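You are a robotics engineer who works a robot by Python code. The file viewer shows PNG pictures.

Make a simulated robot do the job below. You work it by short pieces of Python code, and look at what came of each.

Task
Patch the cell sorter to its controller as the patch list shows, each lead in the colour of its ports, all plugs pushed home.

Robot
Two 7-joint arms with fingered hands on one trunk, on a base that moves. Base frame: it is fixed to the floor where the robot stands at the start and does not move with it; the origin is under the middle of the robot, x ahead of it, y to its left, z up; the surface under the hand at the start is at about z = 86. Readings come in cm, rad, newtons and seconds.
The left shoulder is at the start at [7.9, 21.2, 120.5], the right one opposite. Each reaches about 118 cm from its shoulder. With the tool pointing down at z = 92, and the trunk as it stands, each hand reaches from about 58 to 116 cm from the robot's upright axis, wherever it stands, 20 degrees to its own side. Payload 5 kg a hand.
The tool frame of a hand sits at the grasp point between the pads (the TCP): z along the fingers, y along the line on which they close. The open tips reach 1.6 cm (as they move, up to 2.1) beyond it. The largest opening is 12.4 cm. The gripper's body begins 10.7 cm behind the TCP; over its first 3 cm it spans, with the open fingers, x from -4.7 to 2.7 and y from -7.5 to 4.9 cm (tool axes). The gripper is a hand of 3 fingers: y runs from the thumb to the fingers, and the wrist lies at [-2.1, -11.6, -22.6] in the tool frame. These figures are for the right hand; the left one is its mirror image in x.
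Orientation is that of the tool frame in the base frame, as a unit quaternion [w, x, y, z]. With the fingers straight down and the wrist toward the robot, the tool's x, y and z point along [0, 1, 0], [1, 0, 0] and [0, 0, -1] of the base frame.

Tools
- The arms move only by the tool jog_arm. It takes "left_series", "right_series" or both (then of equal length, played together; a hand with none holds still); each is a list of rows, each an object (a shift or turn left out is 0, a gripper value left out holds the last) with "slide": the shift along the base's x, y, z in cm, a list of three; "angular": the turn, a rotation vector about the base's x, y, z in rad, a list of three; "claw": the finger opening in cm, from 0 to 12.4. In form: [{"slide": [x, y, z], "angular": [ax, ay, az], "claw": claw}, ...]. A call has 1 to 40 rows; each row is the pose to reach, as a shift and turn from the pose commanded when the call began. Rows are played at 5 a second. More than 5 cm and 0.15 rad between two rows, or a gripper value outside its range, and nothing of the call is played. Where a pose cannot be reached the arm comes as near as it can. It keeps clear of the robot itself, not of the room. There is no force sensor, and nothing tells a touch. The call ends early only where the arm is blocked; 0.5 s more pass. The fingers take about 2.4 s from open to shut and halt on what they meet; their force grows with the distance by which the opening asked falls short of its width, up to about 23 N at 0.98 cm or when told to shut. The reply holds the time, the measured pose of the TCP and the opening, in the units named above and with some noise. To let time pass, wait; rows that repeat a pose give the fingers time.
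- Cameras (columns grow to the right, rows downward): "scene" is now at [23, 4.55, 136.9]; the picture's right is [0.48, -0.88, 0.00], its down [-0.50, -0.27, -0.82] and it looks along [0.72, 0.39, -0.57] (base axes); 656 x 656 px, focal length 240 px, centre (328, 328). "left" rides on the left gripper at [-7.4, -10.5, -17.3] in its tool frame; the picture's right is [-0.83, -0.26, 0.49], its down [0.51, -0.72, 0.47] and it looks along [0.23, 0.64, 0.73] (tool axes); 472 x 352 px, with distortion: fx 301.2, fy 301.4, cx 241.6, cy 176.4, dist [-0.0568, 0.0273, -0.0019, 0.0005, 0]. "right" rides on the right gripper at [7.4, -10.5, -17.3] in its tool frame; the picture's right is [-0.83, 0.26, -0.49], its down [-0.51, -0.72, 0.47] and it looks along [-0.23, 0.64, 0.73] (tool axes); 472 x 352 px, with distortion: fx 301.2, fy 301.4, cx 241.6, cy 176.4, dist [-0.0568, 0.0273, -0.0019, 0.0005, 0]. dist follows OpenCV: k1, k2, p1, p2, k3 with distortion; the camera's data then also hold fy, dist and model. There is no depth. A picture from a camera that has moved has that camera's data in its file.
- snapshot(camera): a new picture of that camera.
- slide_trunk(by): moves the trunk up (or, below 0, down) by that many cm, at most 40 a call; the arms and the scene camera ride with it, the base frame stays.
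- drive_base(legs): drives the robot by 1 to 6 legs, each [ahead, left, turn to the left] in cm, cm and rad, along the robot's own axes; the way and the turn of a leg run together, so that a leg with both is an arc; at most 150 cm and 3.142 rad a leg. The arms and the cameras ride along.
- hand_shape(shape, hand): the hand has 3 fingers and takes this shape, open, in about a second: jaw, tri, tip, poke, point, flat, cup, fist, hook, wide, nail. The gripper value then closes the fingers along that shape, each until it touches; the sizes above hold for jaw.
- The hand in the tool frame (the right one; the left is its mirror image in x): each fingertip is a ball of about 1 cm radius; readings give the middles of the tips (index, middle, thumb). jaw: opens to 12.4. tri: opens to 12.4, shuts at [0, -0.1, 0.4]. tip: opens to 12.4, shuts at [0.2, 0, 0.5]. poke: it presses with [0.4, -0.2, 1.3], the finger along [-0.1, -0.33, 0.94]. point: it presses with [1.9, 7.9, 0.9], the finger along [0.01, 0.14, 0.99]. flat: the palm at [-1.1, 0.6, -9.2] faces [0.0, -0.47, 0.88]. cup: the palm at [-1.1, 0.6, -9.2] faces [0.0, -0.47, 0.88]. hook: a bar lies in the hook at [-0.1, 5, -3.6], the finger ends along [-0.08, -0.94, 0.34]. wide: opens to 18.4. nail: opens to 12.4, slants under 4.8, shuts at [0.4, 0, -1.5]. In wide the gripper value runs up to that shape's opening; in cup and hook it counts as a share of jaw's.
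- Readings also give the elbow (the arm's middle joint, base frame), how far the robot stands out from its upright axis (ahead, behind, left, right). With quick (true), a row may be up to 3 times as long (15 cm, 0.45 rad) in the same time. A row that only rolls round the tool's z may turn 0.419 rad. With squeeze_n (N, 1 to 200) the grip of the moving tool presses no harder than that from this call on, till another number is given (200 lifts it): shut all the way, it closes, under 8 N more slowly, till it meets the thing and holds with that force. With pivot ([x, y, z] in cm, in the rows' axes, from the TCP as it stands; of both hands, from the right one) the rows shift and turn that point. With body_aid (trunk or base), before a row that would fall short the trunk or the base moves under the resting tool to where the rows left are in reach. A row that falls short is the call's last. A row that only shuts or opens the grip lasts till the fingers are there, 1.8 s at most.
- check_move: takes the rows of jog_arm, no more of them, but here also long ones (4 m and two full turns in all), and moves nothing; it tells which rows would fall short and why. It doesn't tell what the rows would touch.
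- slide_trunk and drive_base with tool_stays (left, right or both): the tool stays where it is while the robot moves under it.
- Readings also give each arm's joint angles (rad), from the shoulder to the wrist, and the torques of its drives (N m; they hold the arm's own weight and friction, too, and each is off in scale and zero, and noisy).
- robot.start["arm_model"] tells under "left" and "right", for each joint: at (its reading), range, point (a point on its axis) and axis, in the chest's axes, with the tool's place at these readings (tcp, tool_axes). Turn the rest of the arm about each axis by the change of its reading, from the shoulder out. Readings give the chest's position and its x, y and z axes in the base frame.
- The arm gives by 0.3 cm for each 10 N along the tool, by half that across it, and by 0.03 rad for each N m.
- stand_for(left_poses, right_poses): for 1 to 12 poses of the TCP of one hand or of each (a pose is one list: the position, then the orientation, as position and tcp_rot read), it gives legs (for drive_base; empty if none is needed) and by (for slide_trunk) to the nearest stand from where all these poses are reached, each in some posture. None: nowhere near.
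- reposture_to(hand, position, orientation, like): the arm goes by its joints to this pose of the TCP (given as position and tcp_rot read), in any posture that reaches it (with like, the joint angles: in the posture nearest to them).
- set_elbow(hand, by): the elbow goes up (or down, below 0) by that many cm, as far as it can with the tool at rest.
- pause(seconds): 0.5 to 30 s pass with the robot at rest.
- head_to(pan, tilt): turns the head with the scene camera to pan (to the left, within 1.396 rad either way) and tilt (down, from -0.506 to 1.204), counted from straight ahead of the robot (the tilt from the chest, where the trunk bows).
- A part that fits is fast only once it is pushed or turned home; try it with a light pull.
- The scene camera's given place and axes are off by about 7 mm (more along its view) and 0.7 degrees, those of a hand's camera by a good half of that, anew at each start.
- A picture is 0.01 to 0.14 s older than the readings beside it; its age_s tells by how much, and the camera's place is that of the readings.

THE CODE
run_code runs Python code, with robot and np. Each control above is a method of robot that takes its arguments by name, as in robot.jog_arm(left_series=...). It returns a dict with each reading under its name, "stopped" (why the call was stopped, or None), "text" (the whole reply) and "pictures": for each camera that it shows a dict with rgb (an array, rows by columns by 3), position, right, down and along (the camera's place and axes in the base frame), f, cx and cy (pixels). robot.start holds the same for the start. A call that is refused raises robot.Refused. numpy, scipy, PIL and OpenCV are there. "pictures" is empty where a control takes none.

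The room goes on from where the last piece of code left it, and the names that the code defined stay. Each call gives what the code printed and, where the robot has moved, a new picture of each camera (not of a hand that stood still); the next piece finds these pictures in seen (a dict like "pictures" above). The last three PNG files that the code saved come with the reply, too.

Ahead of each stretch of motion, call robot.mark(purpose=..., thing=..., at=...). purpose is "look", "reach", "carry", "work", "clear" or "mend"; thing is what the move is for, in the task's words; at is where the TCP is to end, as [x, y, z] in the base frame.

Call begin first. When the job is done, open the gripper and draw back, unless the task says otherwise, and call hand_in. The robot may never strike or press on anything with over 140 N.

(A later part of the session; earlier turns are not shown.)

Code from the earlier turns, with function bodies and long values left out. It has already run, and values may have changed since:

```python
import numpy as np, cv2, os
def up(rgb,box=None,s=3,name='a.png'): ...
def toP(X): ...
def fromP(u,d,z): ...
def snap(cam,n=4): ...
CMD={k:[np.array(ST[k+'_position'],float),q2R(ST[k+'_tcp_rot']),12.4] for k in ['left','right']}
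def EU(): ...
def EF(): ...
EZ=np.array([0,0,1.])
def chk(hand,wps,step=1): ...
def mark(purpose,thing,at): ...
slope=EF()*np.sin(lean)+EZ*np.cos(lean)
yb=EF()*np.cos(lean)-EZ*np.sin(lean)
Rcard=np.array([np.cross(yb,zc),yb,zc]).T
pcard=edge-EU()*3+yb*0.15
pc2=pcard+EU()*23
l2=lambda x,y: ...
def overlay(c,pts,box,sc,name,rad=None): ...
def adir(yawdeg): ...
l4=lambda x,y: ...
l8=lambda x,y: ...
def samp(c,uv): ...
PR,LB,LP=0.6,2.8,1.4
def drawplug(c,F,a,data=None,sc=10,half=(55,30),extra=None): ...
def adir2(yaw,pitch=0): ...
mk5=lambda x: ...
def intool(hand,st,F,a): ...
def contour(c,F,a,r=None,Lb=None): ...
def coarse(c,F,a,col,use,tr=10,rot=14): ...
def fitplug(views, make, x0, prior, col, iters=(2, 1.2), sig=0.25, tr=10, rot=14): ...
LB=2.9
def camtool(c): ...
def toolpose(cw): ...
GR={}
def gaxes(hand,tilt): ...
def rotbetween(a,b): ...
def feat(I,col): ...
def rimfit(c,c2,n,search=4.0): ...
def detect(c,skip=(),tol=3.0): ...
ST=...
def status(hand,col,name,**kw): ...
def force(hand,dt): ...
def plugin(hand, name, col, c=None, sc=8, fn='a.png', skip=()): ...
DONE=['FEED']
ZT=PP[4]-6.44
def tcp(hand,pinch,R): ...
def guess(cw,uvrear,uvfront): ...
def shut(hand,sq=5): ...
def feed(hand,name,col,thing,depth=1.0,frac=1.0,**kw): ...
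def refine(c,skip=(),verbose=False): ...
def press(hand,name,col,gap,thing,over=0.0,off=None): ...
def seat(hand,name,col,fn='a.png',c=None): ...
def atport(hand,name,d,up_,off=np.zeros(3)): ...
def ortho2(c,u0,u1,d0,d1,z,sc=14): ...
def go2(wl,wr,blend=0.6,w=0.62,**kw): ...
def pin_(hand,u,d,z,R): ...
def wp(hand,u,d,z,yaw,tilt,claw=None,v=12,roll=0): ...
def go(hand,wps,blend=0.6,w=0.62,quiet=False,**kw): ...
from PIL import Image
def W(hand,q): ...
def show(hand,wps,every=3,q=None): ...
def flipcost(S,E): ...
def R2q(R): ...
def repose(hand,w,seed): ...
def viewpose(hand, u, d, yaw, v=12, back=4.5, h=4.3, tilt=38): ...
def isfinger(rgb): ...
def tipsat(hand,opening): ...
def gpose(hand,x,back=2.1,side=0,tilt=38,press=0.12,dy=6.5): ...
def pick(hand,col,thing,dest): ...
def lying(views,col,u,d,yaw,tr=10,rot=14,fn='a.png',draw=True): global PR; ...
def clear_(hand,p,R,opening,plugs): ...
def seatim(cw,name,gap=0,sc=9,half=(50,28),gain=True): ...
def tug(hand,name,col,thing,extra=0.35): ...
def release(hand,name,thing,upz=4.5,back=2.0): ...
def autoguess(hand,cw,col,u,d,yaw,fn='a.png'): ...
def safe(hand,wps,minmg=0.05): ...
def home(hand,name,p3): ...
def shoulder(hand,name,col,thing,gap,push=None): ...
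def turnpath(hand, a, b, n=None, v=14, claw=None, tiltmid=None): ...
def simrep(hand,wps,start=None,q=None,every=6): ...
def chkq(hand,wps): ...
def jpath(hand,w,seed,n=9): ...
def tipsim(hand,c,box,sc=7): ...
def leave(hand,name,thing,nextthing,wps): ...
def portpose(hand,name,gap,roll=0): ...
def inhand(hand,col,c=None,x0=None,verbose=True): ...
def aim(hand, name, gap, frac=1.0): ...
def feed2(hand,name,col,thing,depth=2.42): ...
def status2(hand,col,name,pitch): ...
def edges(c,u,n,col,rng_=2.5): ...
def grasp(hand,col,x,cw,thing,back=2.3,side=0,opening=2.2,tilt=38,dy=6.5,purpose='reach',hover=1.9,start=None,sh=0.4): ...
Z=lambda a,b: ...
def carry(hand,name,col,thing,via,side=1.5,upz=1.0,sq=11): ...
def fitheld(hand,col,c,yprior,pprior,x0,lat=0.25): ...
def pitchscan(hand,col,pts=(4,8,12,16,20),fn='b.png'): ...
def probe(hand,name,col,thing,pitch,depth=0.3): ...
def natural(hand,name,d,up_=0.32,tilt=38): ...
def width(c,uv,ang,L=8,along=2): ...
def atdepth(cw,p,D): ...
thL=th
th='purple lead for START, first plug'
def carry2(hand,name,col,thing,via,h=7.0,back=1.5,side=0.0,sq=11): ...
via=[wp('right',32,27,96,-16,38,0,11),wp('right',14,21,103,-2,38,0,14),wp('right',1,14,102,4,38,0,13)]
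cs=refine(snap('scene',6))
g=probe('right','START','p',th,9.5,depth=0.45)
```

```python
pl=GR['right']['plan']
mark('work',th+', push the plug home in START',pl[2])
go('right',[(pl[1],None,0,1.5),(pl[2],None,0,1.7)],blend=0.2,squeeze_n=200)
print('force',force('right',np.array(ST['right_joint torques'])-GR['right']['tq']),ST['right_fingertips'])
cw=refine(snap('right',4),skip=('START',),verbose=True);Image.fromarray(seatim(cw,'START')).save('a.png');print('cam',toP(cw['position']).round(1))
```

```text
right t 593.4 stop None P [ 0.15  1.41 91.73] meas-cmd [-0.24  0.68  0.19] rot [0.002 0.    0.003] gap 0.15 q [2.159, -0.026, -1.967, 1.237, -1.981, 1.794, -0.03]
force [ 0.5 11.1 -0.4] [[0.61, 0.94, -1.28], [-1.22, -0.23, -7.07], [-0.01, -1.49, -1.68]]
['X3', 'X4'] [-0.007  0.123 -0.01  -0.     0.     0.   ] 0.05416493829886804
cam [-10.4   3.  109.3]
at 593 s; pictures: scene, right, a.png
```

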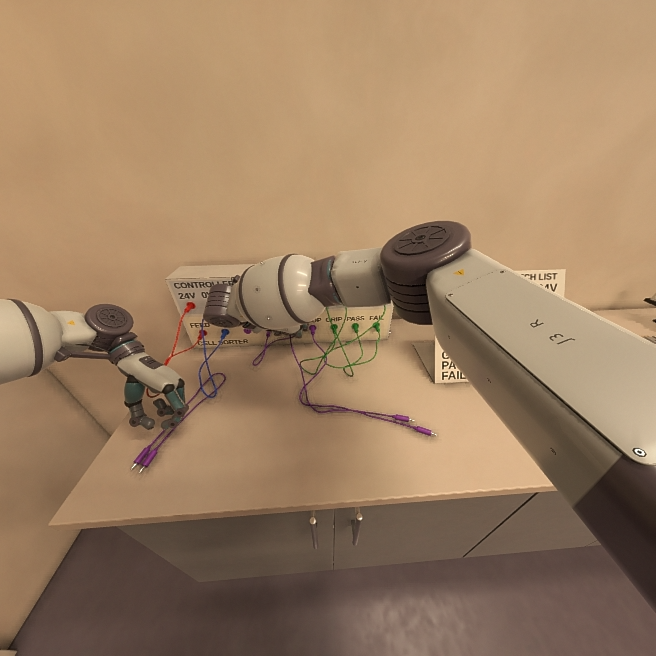

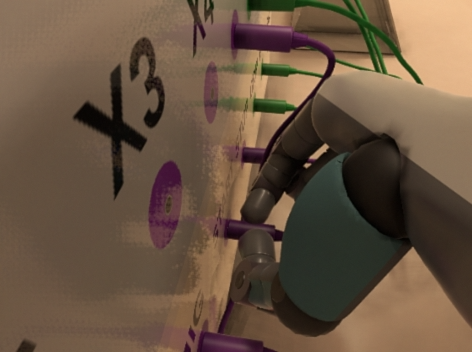

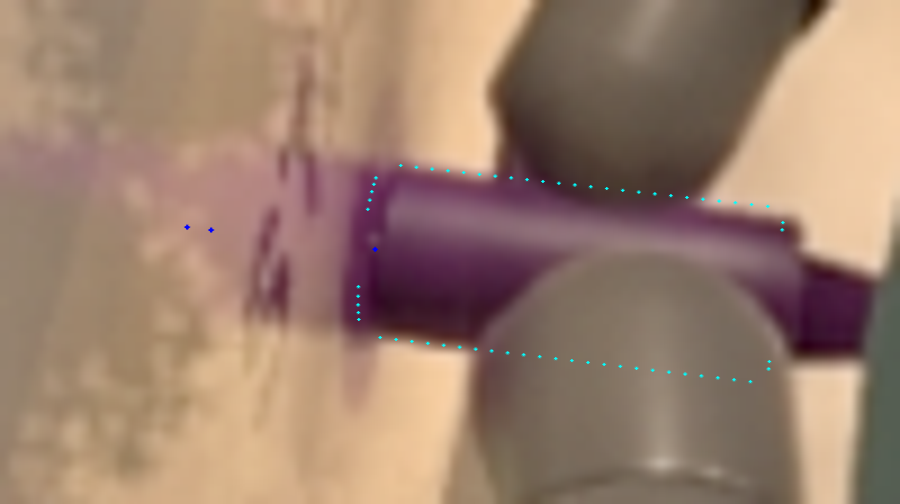

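```python
c=snap('right',16);cw=refine(c,skip=('START',),verbose=True);print(LB,LP)
ims=[]
for n in ['X5','STOP','GRIP','START']:
    a=seatim(cw,n,sc=8,half=(56,22));ims.append(a);print(n,a.shape)
w=min(a.shape[1] for a in ims);Image.fromarray(np.vstack([a[:,:w] for a in ims])).save('a.png')
```

```text
['X3', 'X4'] [-0.005  0.122 -0.016 -0.     0.     0.   ] 0.04676161550449365
2.9 1.4
X5 (352, 896, 3)
STOP (352, 896, 3)
GRIP (352, 896, 3)
START (352, 896, 3)
at 593 s; pictures: a.png
```

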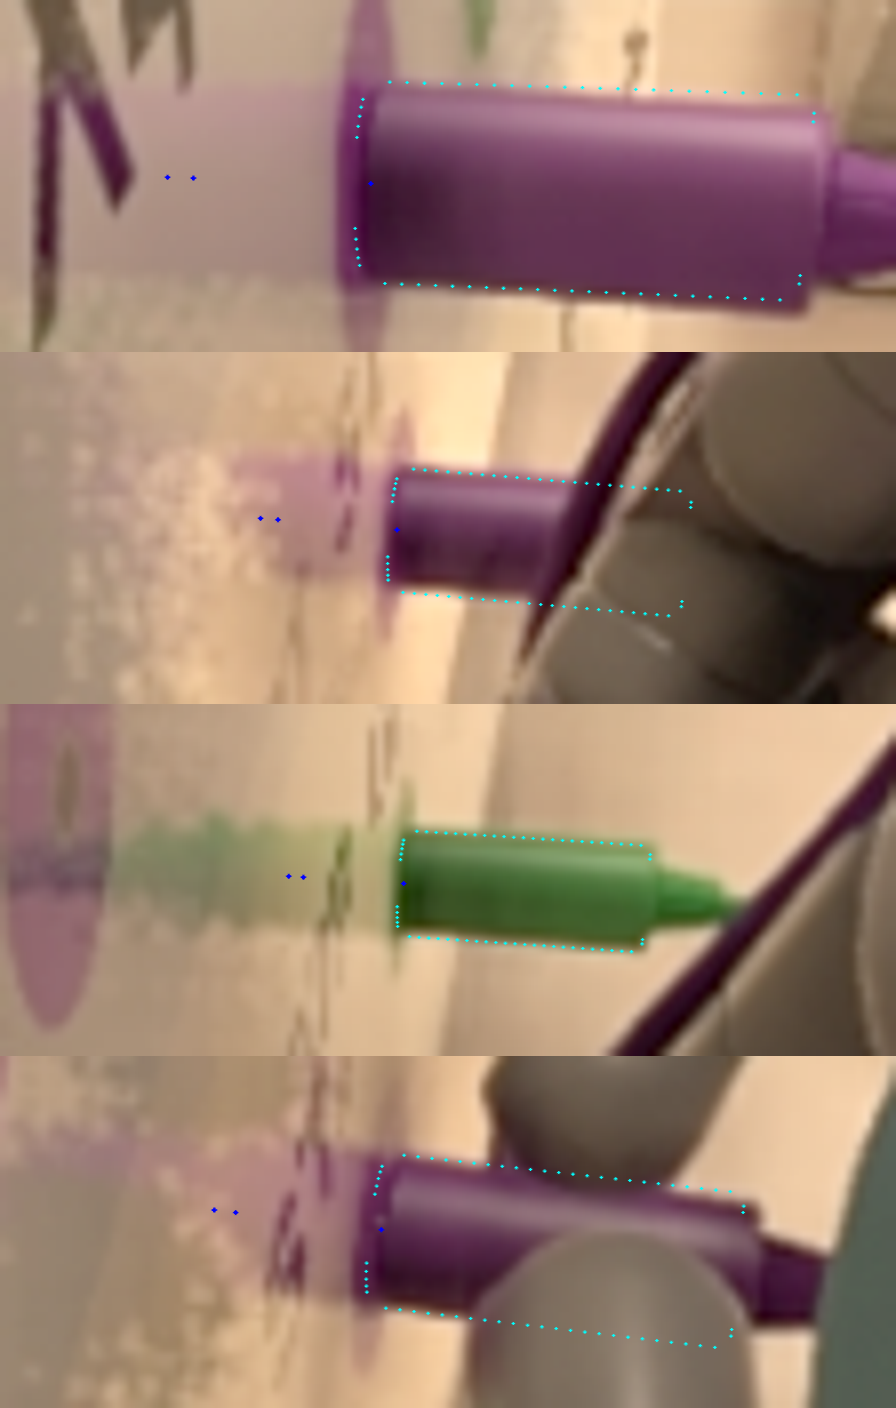

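```python
p=CMD['right'][0]+EF()*0.45
mark('work',th+', press the plug home in START',p)
go('right',[(p,None,0,1.5)],blend=0.2,squeeze_n=200)
print('force',force('right',np.array(ST['right_joint torques'])-GR['right']['tq']),ST['right_fingertips'])
def lookseat(hand,ns,skip=(),n=12,fn='a.png',sc=8):
    c=snap(hand,n);cw=refine(c,skip=skip,verbose=True);ims=[seatim(cw,k,sc=sc,half=(56,22)) for k in ns]
    w=min(a.shape[1] for a in ims);Image.fromarray(np.vstack([a[:,:w] for a in ims])).save(fn);return cw
cw=lookseat('right',['X5','GRIP','START'],('START',));print('cam',toP(cw['position']).round(2))
```

```text
right t 594.4 stop None P [ 0.28  1.23 91.63] meas-cmd [-0.11  0.95  0.09] rot [0.002 0.    0.003] gap 0.15 q [2.15, -0.023, -1.943, 1.229, -2.004, 1.81, -0.045]
force [-0.9 17.7  0.3] [[0.65, 1.07, -1.32], [-1.22, -0.23, -7.07], [-0.04, -1.37, -1.66]]
['X3', 'X4'] [-0.004  0.077  0.014 -0.001  0.001  0.001] 0.12903456216989184
cam [-10.43   2.75 109.41]
at 594 s; pictures: scene, a.png
```

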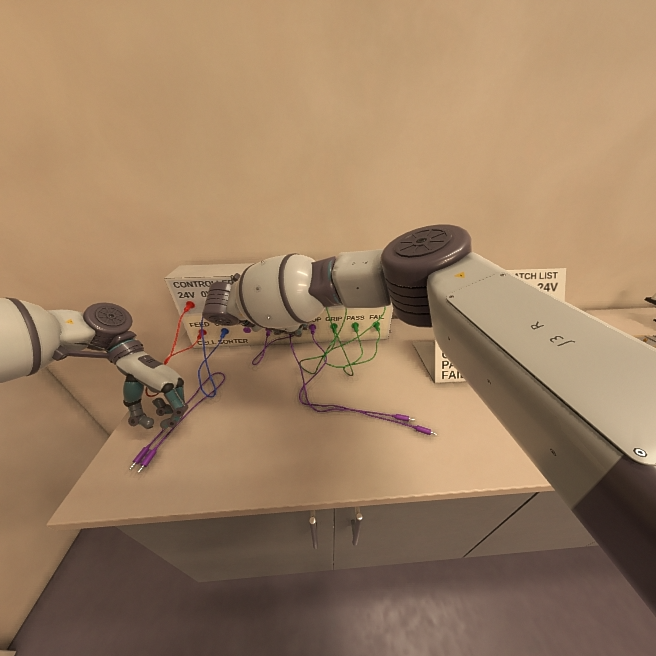

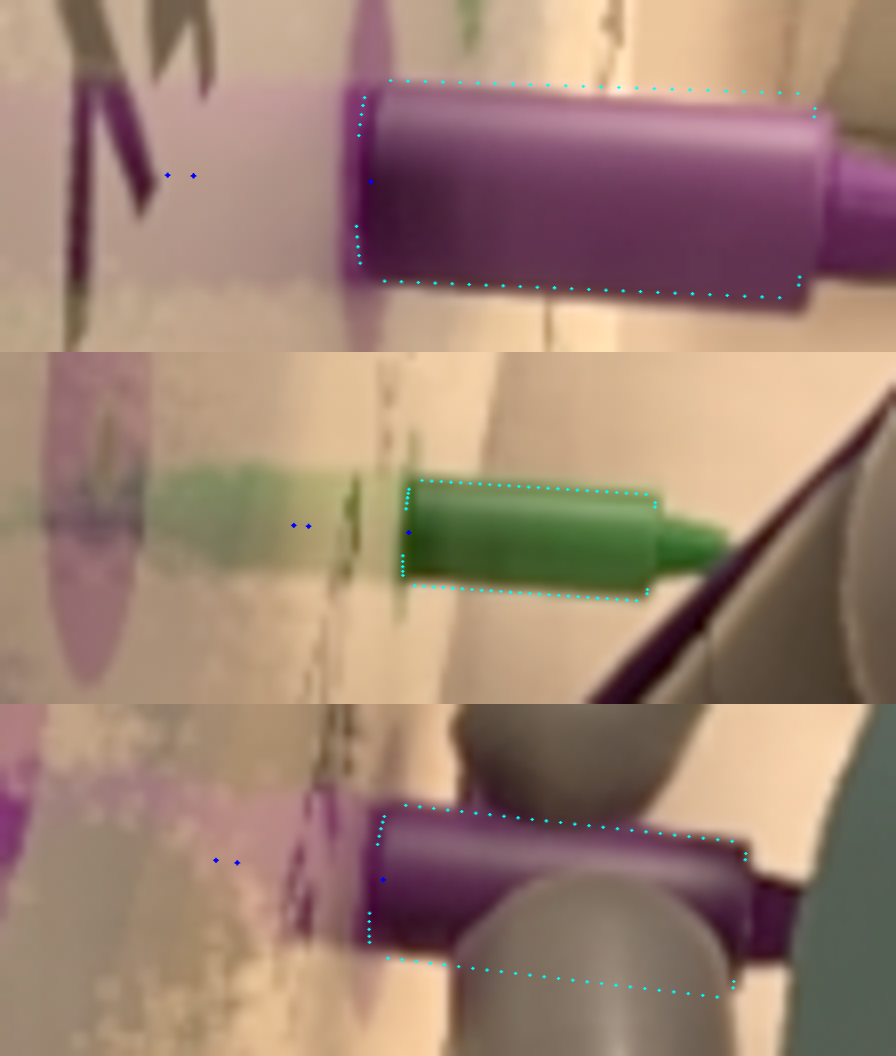

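```python
im_=tug('right','START','p',th,0.4)
cw=lookseat('right',['X5','GRIP','START'],('START',));print('cam',toP(cw['position']).round(2))
Image.fromarray(np.clip((cw['rgb']/150.)**0.7*235,0,255).astype(np.uint8)).resize((1180,880),Image.LANCZOS).save('b.png')
```

```text
right t 595.6 stop None P [ 0.23  1.46 91.54] meas-cmd [-0.16 -0.17  0.  ] rot [ 0.004 -0.001 -0.001] gap 0.1 q [2.152, -0.014, -1.939, 1.255, -2.004, 1.817, -0.028]
pull force [ 1.2 -7.9 -1.7]
['X3', 'X4'] [-0.072 -0.021 -0.128  0.    -0.     0.   ] 0.04190093651607185
['X3', 'X4'] [-0.071 -0.022 -0.133  0.    -0.     0.   ] 0.045883675465930196
cam [-10.31   3.14 109.28]
at 596 s; pictures: scene, right, a.png, b.png
```

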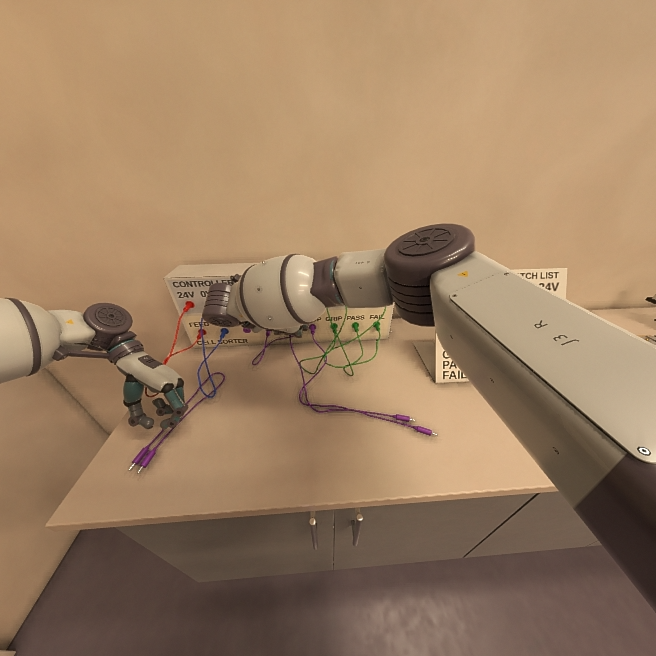

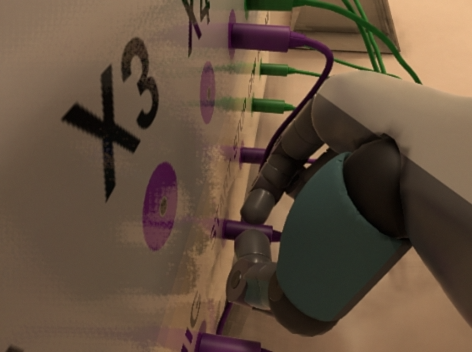

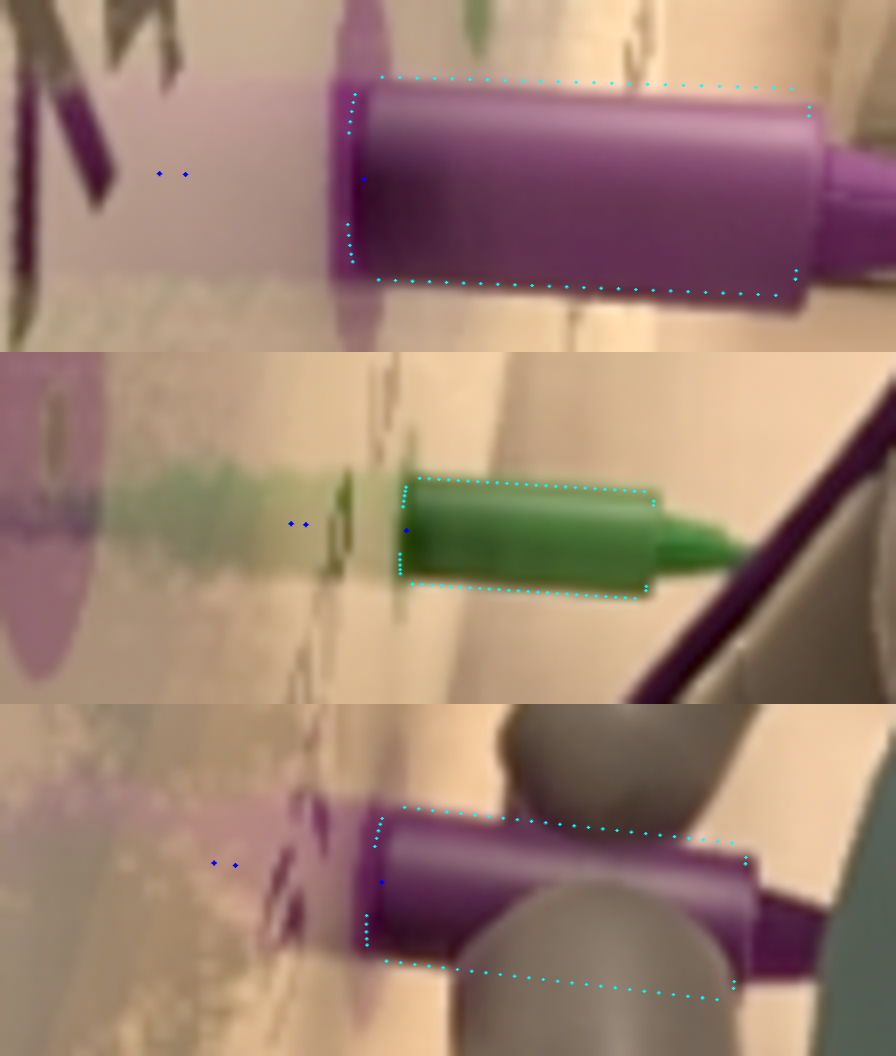

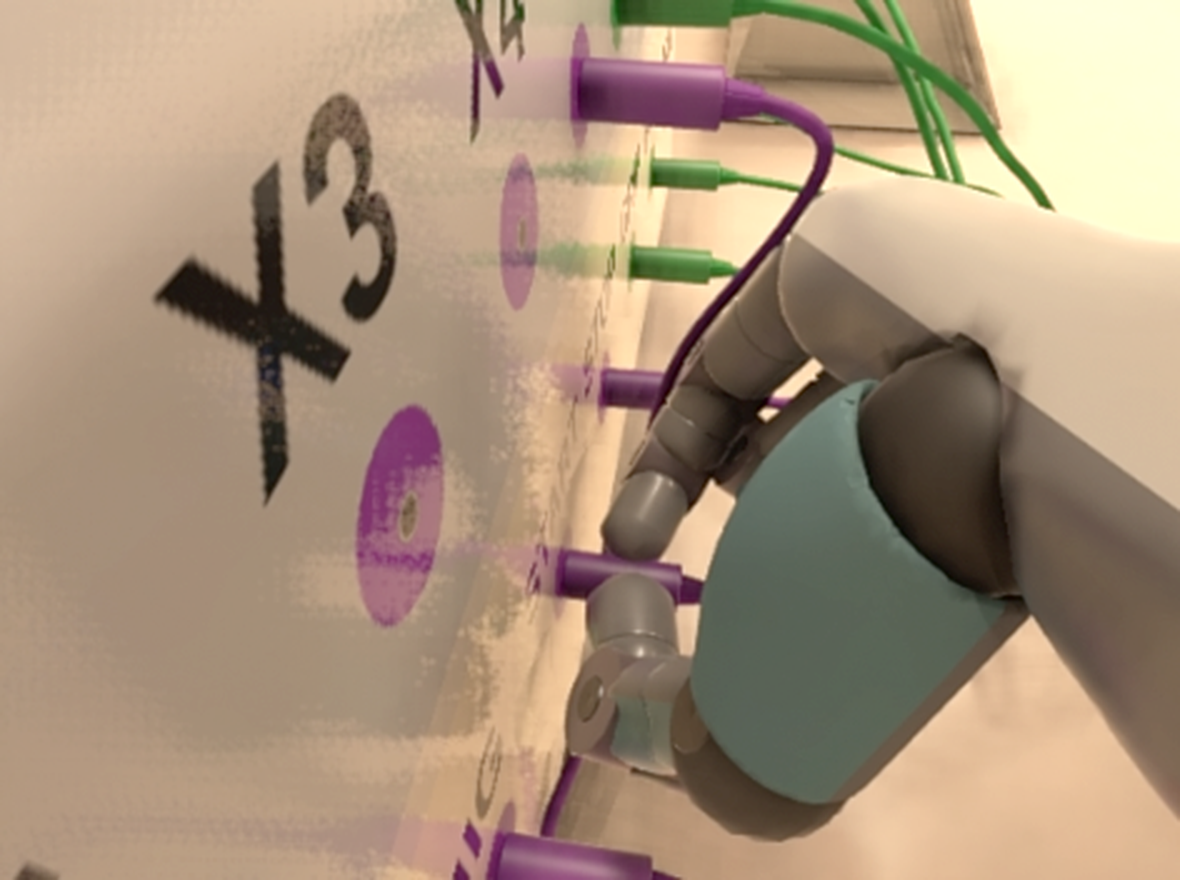

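```python
DONE.append('START')
print('Rcard axes in panel (u,d,z):',[np.round([Rcard[:,k]@EU(),-Rcard[:,k]@EF(),Rcard[2,k]],2).tolist() for k in range(3)])
print(toP(pcard),toP(pc2),[np.round([v@EU(),-v@EF(),v[2]],2) for v in (slope,yb)])
print('ranges',robot.start['arm_model']['right']['range'])
p=CMD['right'][0].copy()
W0=[(None,None,2.4,5,0.5),(p+EZ*2-EF()*0.7,None,2.4,6),(p+EZ*5-EF()*6,None,2.4,9)]
ppre=pc2+EZ*13+EF()*4.5-EU()*3
Wr=[wp('right',10,19,104,5,38,2.4,14),wp('right',40,26,112,30,30,2.4,18),(ppre+EZ*2-EF()*8,Rcard,2.4,18)]
o_=show('right',W0+Wr,3);r=chk('right',W0+Wr)
```

```text
Rcard axes in panel (u,d,z): [[-0.31, -0.47, 0.83], [-0.0, -0.87, -0.5], [-0.95, 0.15, -0.27]]
[ 50.478  10.781 102.926] [ 73.478  10.746 102.926] [array([-0.  , -0.5 ,  0.87]), array([-0.  , -0.87, -0.5 ])]
ranges [[-1.15192, 2.96706], [-0.40143, 2.56563], [-2.56563, 2.56563], [0.03491, 2.51327], [-2.86234, 2.86234], [-2.00713, 2.00713], [-3.00197, 3.00197]]
0 [ 0.  2. 92.] [ 2.19 -0.03 -2.    1.26 -1.94  1.78 -0.01] e 0.0 mg 0.22 elb [ 25.  32. 124.] wr [-13.  14. 109.]
3 [ 0.  2. 92.] [ 2.23 -0.04 -2.05  1.27 -1.88  1.75  0.01] e 0.0 mg 0.26 elb [ 24.  32. 126.] wr [-13.  14. 110.]
6 [ 0.  4. 95.] [ 2.29 -0.02 -2.05  1.36 -1.83  1.77  0.06] e 0.0 mg 0.24 elb [ 25.  33. 129.] wr [-13.  17. 112.]
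9 [ 2.  9. 97.] [ 2.39  0.03 -2.07  1.57 -1.78  1.77  0.16] e 0.0 mg 0.24 elb [ 28.  33. 134.] wr [-11.  22. 115.]
12 [  7.  15. 101.] [ 2.49  0.17 -2.08  1.89 -1.83  1.75  0.25] e 0.0 mg 0.25 elb [ 34.  35. 138.] wr [ -4.  30. 117.]
15 [ 14.  19. 104.] [ 2.55  0.38 -2.07  2.16 -1.94  1.76  0.2 ] e 0.0 mg 0.25 elb [ 44.  39. 140.] wr [  5.  36. 120.]
18 [ 24.  22. 106.] [ 2.54  0.74 -1.99  2.34 -2.11  1.76 -0.12] e 0.0 mg 0.17 elb [ 59.  46. 136.] wr [ 17.  39. 124.]
21 [ 34.  24. 109.] [ 2.42  1.12 -1.77  2.43 -2.21  1.72 -0.58] e 0.0 mg 0.08 elb [ 70.  57. 128.] wr [ 29.  41. 127.]
24 [ 44.  24. 111.] [ 2.22  1.45 -1.47  2.34 -2.08  1.41 -1.08] e 0.0 mg 0.17 elb [ 76.  71. 123.] wr [ 44.  41. 130.]
27 [ 53.  21. 114.] [ 2.04  1.58 -1.3   1.99 -1.57  1.05 -1.69] e 0.0 mg 0.52 elb [ 77.  77. 122.] wr [ 63.  36. 132.]
30 [ 63.  17. 116.] [ 1.93  1.47 -1.2   1.48 -0.99  1.17 -2.32] e 0.0 mg 0.68 elb [ 76.  72. 121.] wr [ 80.  29. 130.]
33 [ 70.  14. 118.] [ 1.9   1.23 -1.06  0.92 -0.82  1.57 -2.61] e 0.0 mg 0.39 elb [ 73.  61. 119.] wr [ 92.  22. 128.]
34 [ 70.  14. 118.] [ 1.89  1.2  -1.03  0.87 -0.83  1.62 -2.63] e 0.0 mg 0.37 elb [ 72.  60. 119.] wr [ 93.  22. 128.]
35 rows; every row is in reach
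right fingertips at the last pose, as now bent (base frame): [[100.0, -17.4, 118.2], [100.8, -23.5, 118.9], [97.8, -18.5, 119.3]]
at 596 s; pictures: scene
```

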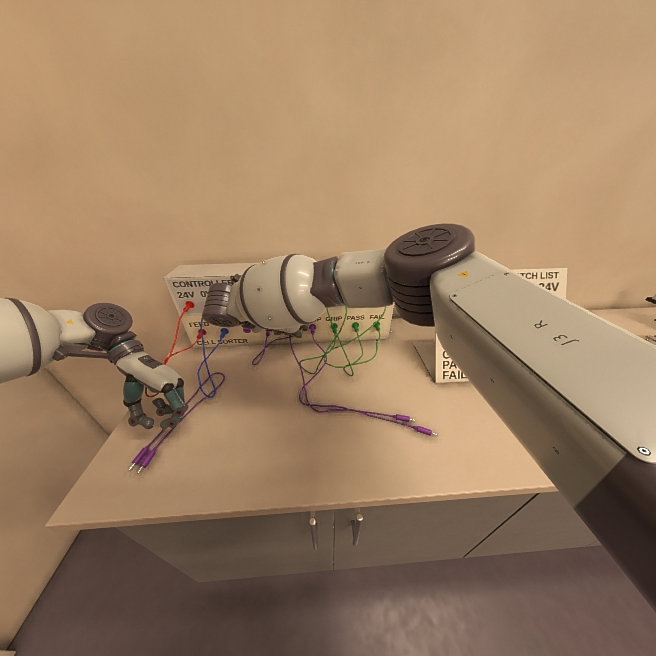

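```python
pwait=fromP(70,12.5,122)
Wr=[wp('right',8,17,105,8,36,2.4,14),wp('right',34,17,114,35,28,2.4,18),(pwait,Rcard,2.4,18)]
o_=show('right',W0+Wr,3);r=chk('right',W0+Wr)
```

```text
0 [ 0.  2. 92.] [ 2.19 -0.03 -2.    1.26 -1.94  1.78 -0.01] e 0.0 mg 0.22 elb [ 25.  32. 124.] wr [-13.  14. 109.]
3 [ 0.  2. 92.] [ 2.23 -0.04 -2.05  1.27 -1.89  1.75  0.01] e 0.0 mg 0.26 elb [ 24.  32. 126.] wr [-13.  14. 110.]
6 [ 0.  4. 95.] [ 2.29 -0.02 -2.05  1.36 -1.83  1.77  0.05] e 0.0 mg 0.24 elb [ 25.  33. 129.] wr [-13.  17. 112.]
9 [ 2.  9. 98.] [ 2.39  0.03 -2.06  1.57 -1.78  1.77  0.14] e 0.0 mg 0.24 elb [ 28.  34. 134.] wr [-11.  22. 115.]
12 [  6.  14. 102.] [ 2.5   0.19 -2.06  1.88 -1.84  1.74  0.17] e 0.0 mg 0.27 elb [ 35.  36. 139.] wr [ -4.  30. 119.]
15 [ 14.  16. 106.] [ 2.54  0.45 -2.02  2.11 -1.98  1.72 -0.02] e 0.0 mg 0.29 elb [ 47.  39. 139.] wr [  6.  33. 123.]
18 [ 24.  17. 109.] [ 2.49  0.79 -1.88  2.22 -2.13  1.68 -0.44] e 0.0 mg 0.29 elb [ 61.  47. 134.] wr [ 19.  34. 127.]
21 [ 34.  16. 112.] [ 2.36  1.11 -1.64  2.21 -2.13  1.54 -0.93] e 0.0 mg 0.3 elb [ 70.  57. 127.] wr [ 33.  33. 131.]
24 [ 44.  15. 115.] [ 2.18  1.36 -1.38  2.03 -1.83  1.22 -1.41] e 0.0 mg 0.48 elb [ 75.  67. 123.] wr [ 51.  31. 134.]
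27 [ 55.  14. 118.] [ 2.03  1.42 -1.22  1.68 -1.31  1.13 -1.98] e 0.0 mg 0.83 elb [ 76.  70. 122.] wr [ 68.  28. 135.]
30 [ 65.  13. 121.] [ 1.95  1.29 -1.08  1.17 -0.94  1.41 -2.43] e 0.0 mg 0.57 elb [ 74.  64. 120.] wr [ 85.  23. 133.]
33 [ 70.  12. 122.] [ 1.98  1.14 -1.01  0.78 -0.91  1.68 -2.59] e 0.0 mg 0.33 elb [ 71.  57. 121.] wr [ 92.  20. 132.]
33 [ 70.  12. 122.] [ 1.98  1.14 -1.01  0.78 -0.91  1.68 -2.59] e 0.0 mg 0.33 elb [ 71.  57. 121.] wr [ 92.  20. 132.]
34 rows; every row is in reach
right fingertips at the last pose, as now bent (base frame): [[101.5, -16.4, 122.3], [102.3, -22.5, 123.0], [99.3, -17.5, 123.3]]
at 596 s; pictures: scene
```

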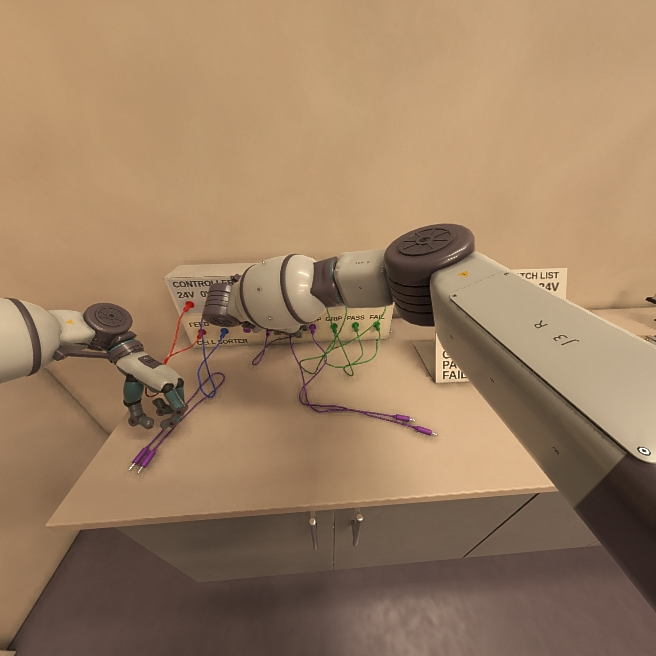

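```python
Wr=[wp('right',8,17,105,8,36,2.4,14),wp('right',34,18,116.5,35,28,2.4,18),(pwait,Rcard,2.4,18)]
mark('clear',th+' in START',pwait)
if safe('right',W0+Wr): go('right',W0+Wr,blend=0.4)
cs=refine(snap('scene',6),verbose=True);up(cs['rgb'],(170,280,460,470),4,'b.png')
cw=refine(snap('left',8));Image.fromarray(ortho2(cw,-34,-20,27,43,ZT+0.3,55)).save('a.png')
xR=autoguess('left',cw,'p',-27.6,37.1,172,fn='c.png');xL=autoguess('left',cw,'p',-29.5,36.3,168,fn='c.png')
```

```text
34 rows; every row is in reach
right fingertips at the last pose, as now bent (base frame): [[101.5, -16.4, 122.3], [102.3, -22.5, 123.0], [99.3, -17.5, 123.3]]
sim: err 0.0 margin 0.22 |q2| range 0.0 1.42 elbow z min 120 q end [ 1.98  1.14 -1.    0.78 -0.91  1.68 -2.59]
right t 603.3 stop None P [ 70.08  12.57 121.93] meas-cmd [ 0.08  0.07 -0.07] rot [-0.003  0.003 -0.002] gap 2.5 q [2.34, 1.169, -1.71, 0.782, -0.543, 1.573, -2.705]
['X1', 'X2', 'X3', 'X4', 'Y3', 'RAMP'] [-0.006  0.013 -0.017 -0.    -0.     0.   ] 0.09582863116457929
front face u,d,yaw [-27.87  38.26 170.44] sd [0.01 0.01 0.33] rms 0.18 n [36] edge excess px [  nan -0.01]
front face u,d,yaw [-29.89  37.5  168.11] sd [0.02 0.01 0.53] rms 0.45 n [30] edge excess px [0.13 0.75]
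at 603 s; pictures: scene, right, b.png, a.png, c.png
```

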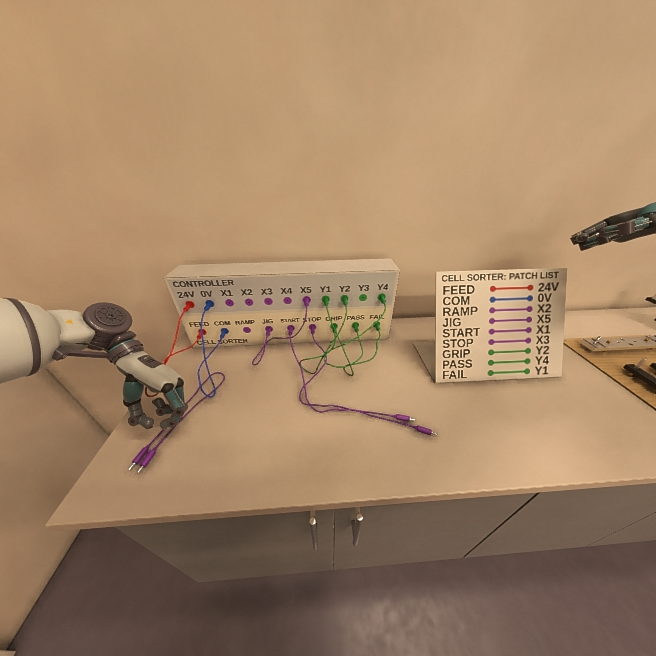

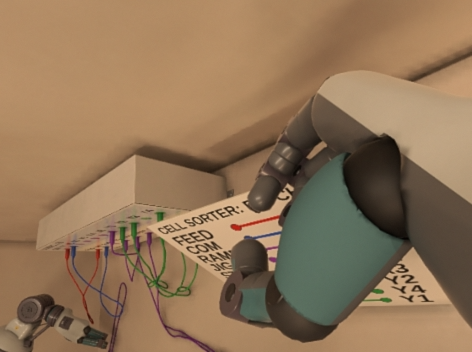

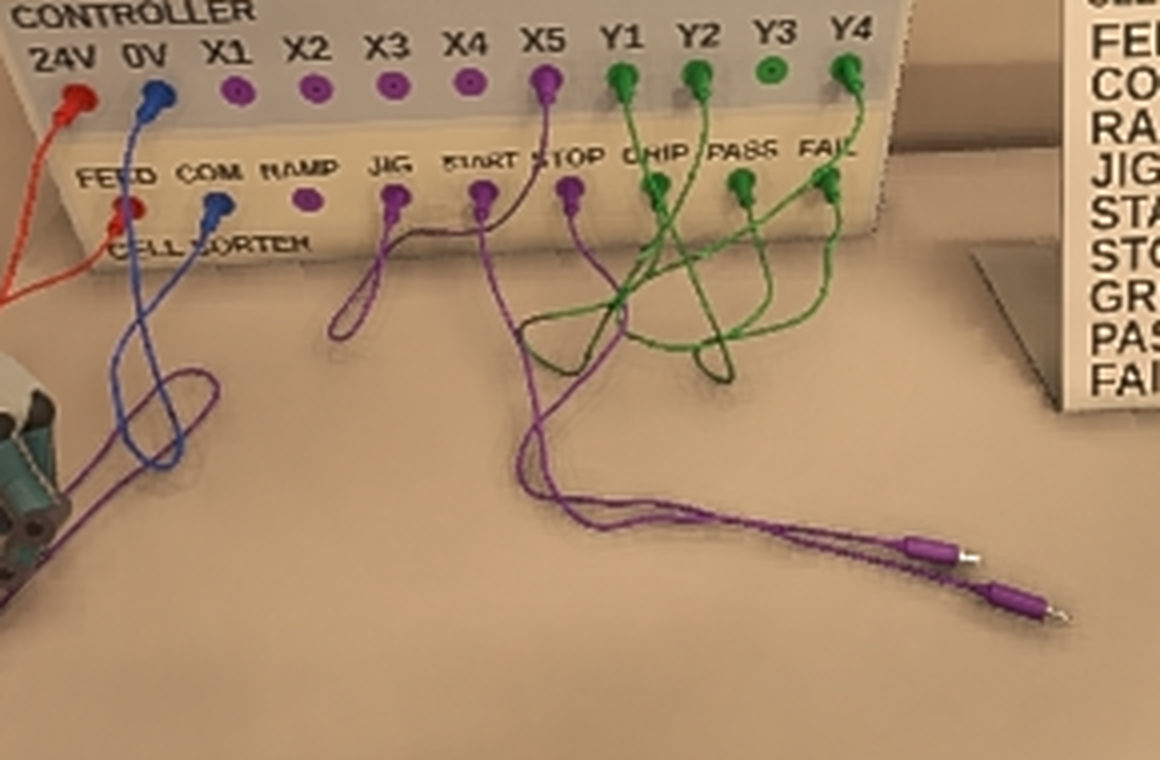

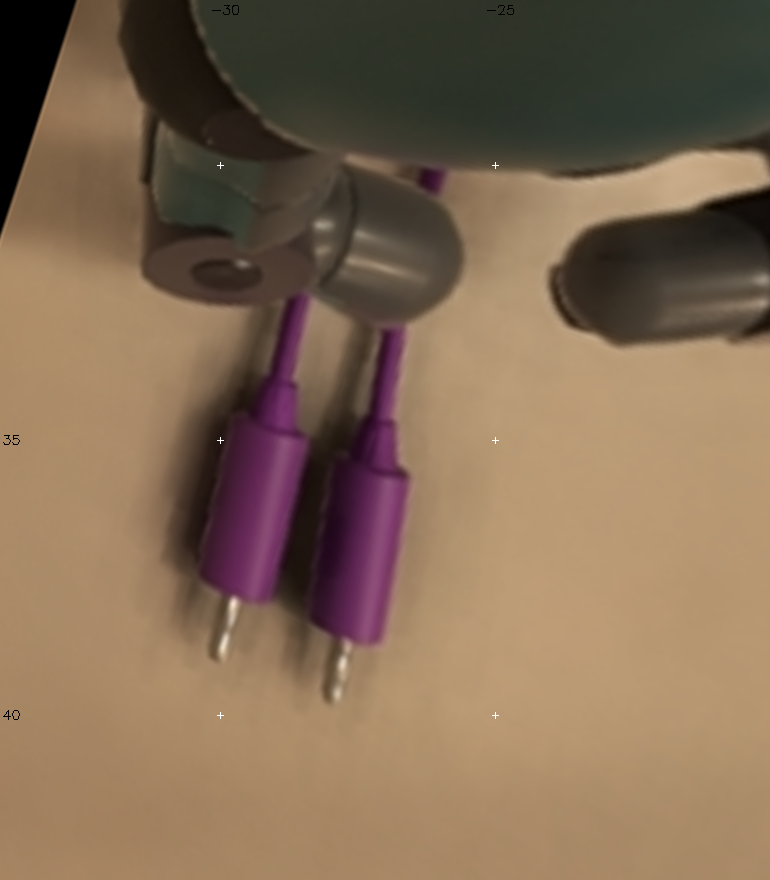

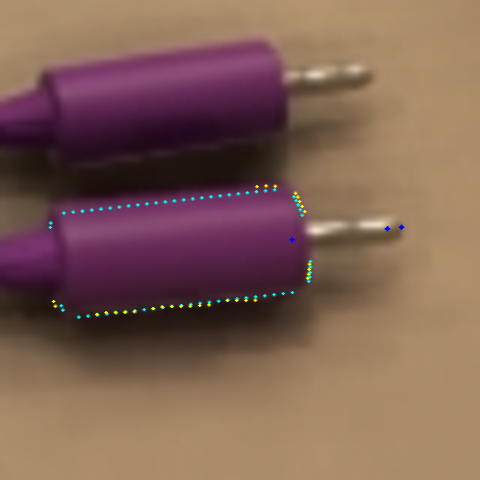

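```python
th=thL
ok=grasp('left','p',xR,cw,th,back=6.0,side=0.7,opening=1.2,tilt=30)
c=snap('left',4);im=np.clip((c['rgb']/170.)**0.7*235,0,255).astype(np.uint8);up(im,(180,170,380,320),5,'a.png')
```

```text
left t 605.0 stop None P [-26.2   32.84  85.6 ] meas-cmd [-0.07  0.    0.2 ] rot [ 0.004 -0.001  0.001] gap 1.26 q [2.26, 1.107, -2.171, 1.679, -0.703, 1.326, 1.948]
off [ 0.03 -0.02  0.  ] dz 0.2 [[-0.59, 1.65, -1.46], [1.29, -0.39, -5.77], [-0.26, -1.71, -1.73]]
at 605 s; pictures: scene, left, a.png
```

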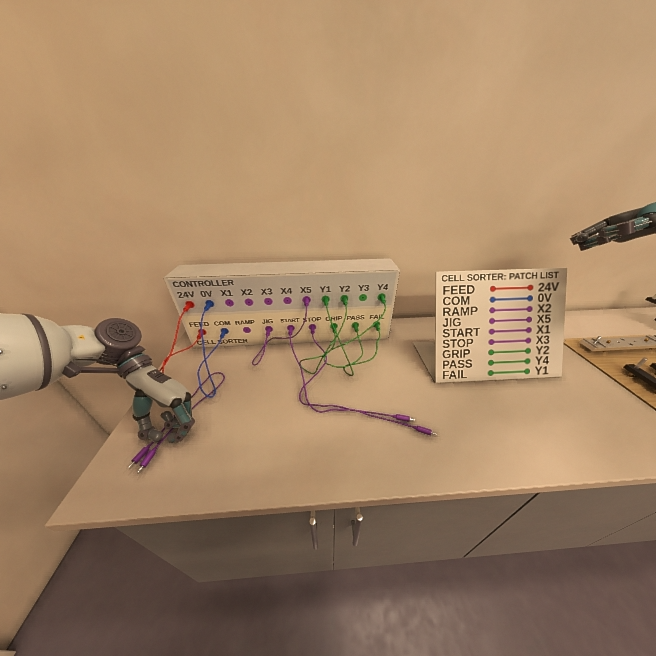

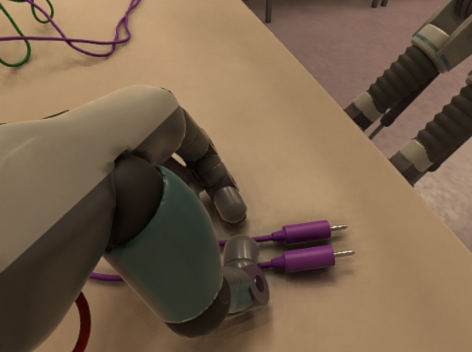

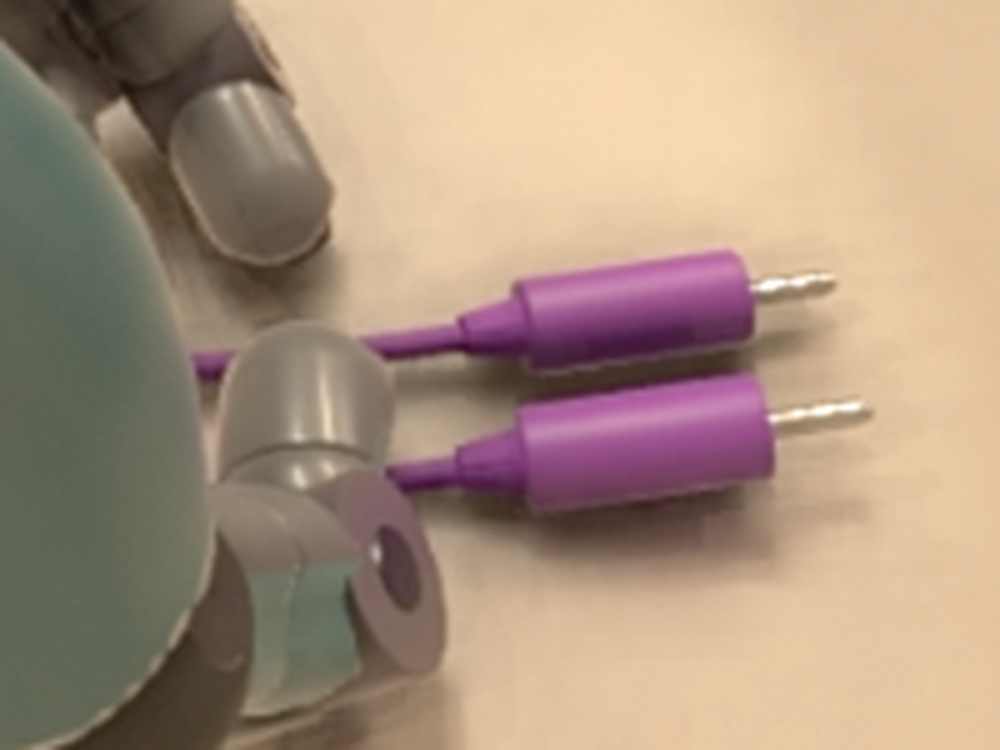

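```python
shut('left');p=CMD['left'][0].copy();pe=p+EZ*2.5+EU()*0.6
mark('carry',th+', clear of its twin',pe)
go('left',[(p+EZ*0.8,None,0,4),(pe,None,0,5)],blend=0.2)
c=snap('left',4);im=np.clip((c['rgb']/170.)**0.7*235,0,255).astype(np.uint8);up(im,(180,170,380,320),5,'a.png')
```

```text
shut: t 605.9 gap 0.0 [[-0.73, 0.59, -1.37], [1.29, -0.39, -5.77], [-0.39, -1.03, -1.61]]
left t 607.3 stop None P [-25.5   32.9   87.79] meas-cmd [ 0.03  0.06 -0.11] rot [0.001 0.003 0.001] gap 0.0 q [2.29, 1.117, -2.155, 1.707, -0.702, 1.344, 1.988]
at 607 s; pictures: scene, left, a.png
```

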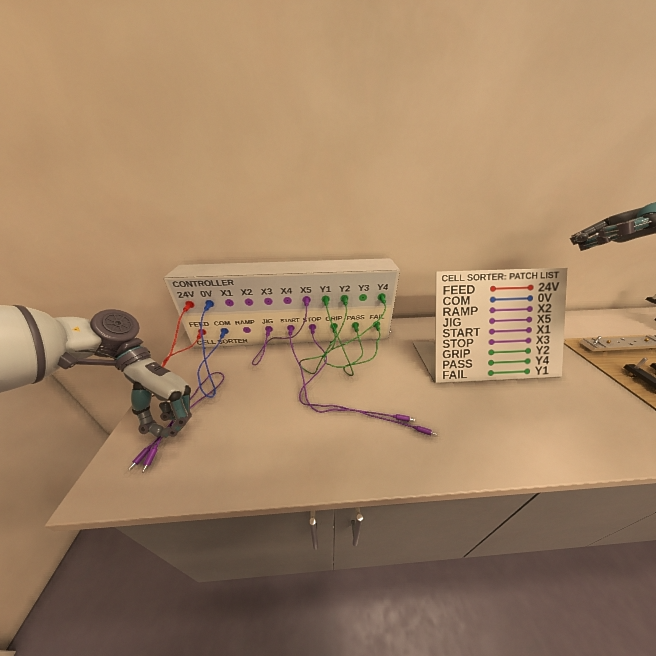

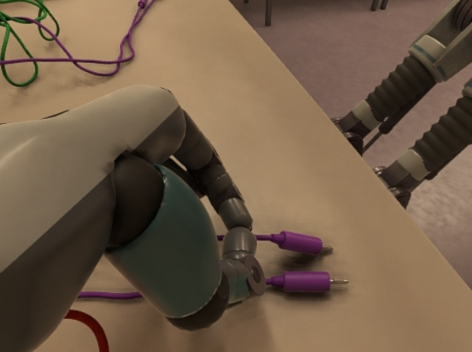

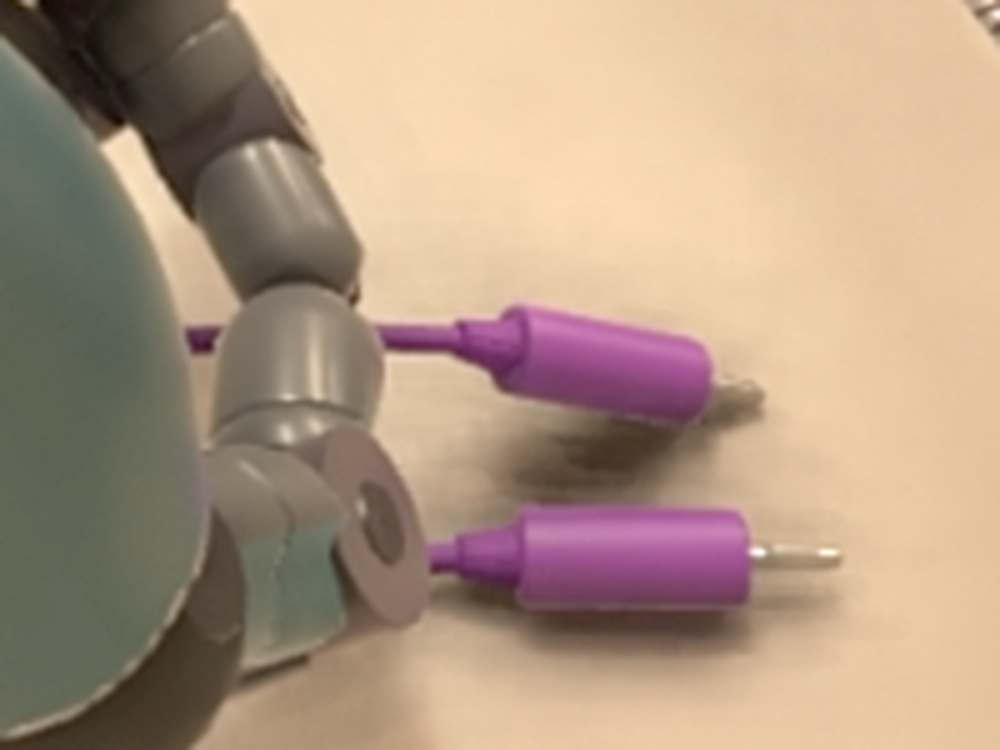

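```python
W1=[wp('left',-22,32.3,ZT+4.4,174,30,0,8),wp('left',-18.5,32.6,ZT+3.2,170,31,0,7),wp('left',-18.0,32.3,ZT+1.15,170,32,0,4),(None,None,2.4,4,0.6),wp('left',-18.0,32.3,ZT+4.2,173,38,2.4,7)]
mark('carry',th+', clear of its twin',W1[2][0])
if safe('left',W1):
    go('left',W1[:3],blend=0.3);mark('reach',th,W1[-1][0]);go('left',W1[3:],blend=0.25)
    cw=refine(snap('left',6));Image.fromarray(ortho2(cw,-34,-10,27,43,ZT+0.5,40)).save('a.png')
```

```text
17 rows; every row is in reach
left fingertips at the last pose, as now bent (base frame): [[54.9, 61.8, 90.4], [59.3, 63.6, 93.2], [55.0, 63.6, 90.4]]
sim: err 0.0 margin 0.49 |q2| range 1.02 1.15 elbow z min 115 q end [ 1.91  1.02 -1.66  1.69 -0.81  1.52  2.24]
left t 609.8 stop None P [-18.06  32.87  85.69] meas-cmd [-0.01  0.04 -0.14] rot [ 0.002 -0.004 -0.002] gap 0.0 q [2.243, 0.967, -2.145, 1.721, -0.684, 1.304, 1.995]
left t 612.7 stop None P [-18.    33.06  88.93] meas-cmd [ 0.05  0.07 -0.02] rot [-0.     0.001  0.001] gap 2.32 q [2.262, 0.963, -2.14, 1.693, -0.613, 1.379, 2.082]
at 613 s; pictures: scene, left, a.png
```

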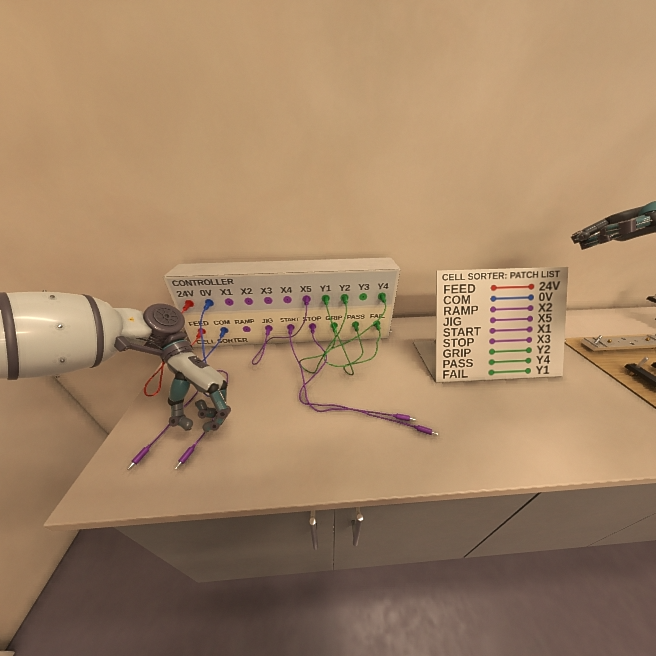

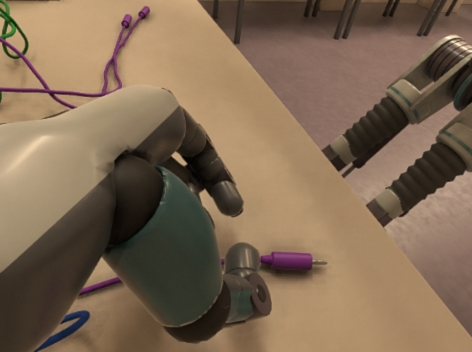

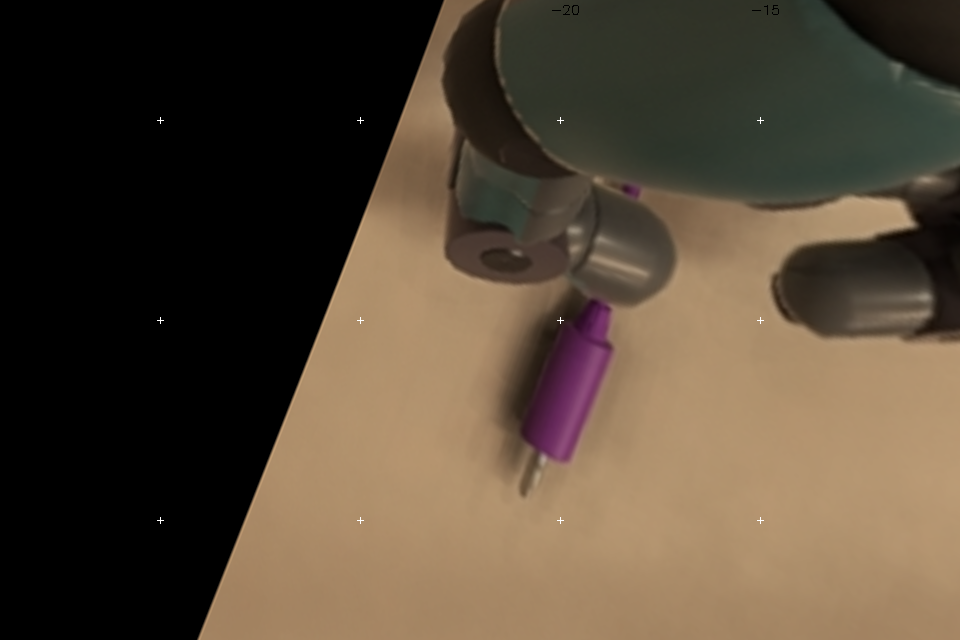

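```python
x=autoguess('left',cw,'p',-19.85,36.9,157,fn='b.png')
if abs(x[2]-157)<8 and grasp('left','p',x,cw,th,back=2.3,opening=2.2): pick('left','p',th,'RAMP')
```

```text
front face u,d,yaw [-20.42  38.07 158.4 ] sd [0.01 0.01 0.31] rms 0.16 n [36] edge excess px [0.46 0.  ]
left t 614.8 stop None P [-19.56  36.55  85.6 ] meas-cmd [ 0.04 -0.01  0.11] rot [ 0.005 -0.003 -0.003] gap 2.33 q [2.218, 0.967, -2.162, 1.737, -0.689, 1.401, 1.99]
off [ 0.08 -0.09  0.01] dz 0.11 [[-0.56, 2.14, -1.44], [1.28, -0.48, -5.56], [-0.32, -2.25, -1.66]]
shut: t 615.6 gap 1.16 [[-0.62, 1.34, -1.4], [1.28, -0.48, -5.56], [-0.45, -1.84, -1.7]]
left t 616.8 stop None P [-19.64  36.53  87.74] meas-cmd [-0.04 -0.02  0.05] rot [ 0.001 -0.003 -0.002] gap 0.57 q [2.244, 0.981, -2.15, 1.756, -0.682, 1.424, 2.012]
in hand: ahead,y,up,yaw,pitch [ 2.18  0.16 -0.31 -6.96 -5.7 ] sd [0.02 0.02 0.03 0.41 0.94] rms 0.36 n 26 tips [[-0.6, 1.13, -1.44], [-0.3, -1.72, -1.68]]
at 617 s; pictures: scene, left, b.png, a.png
```

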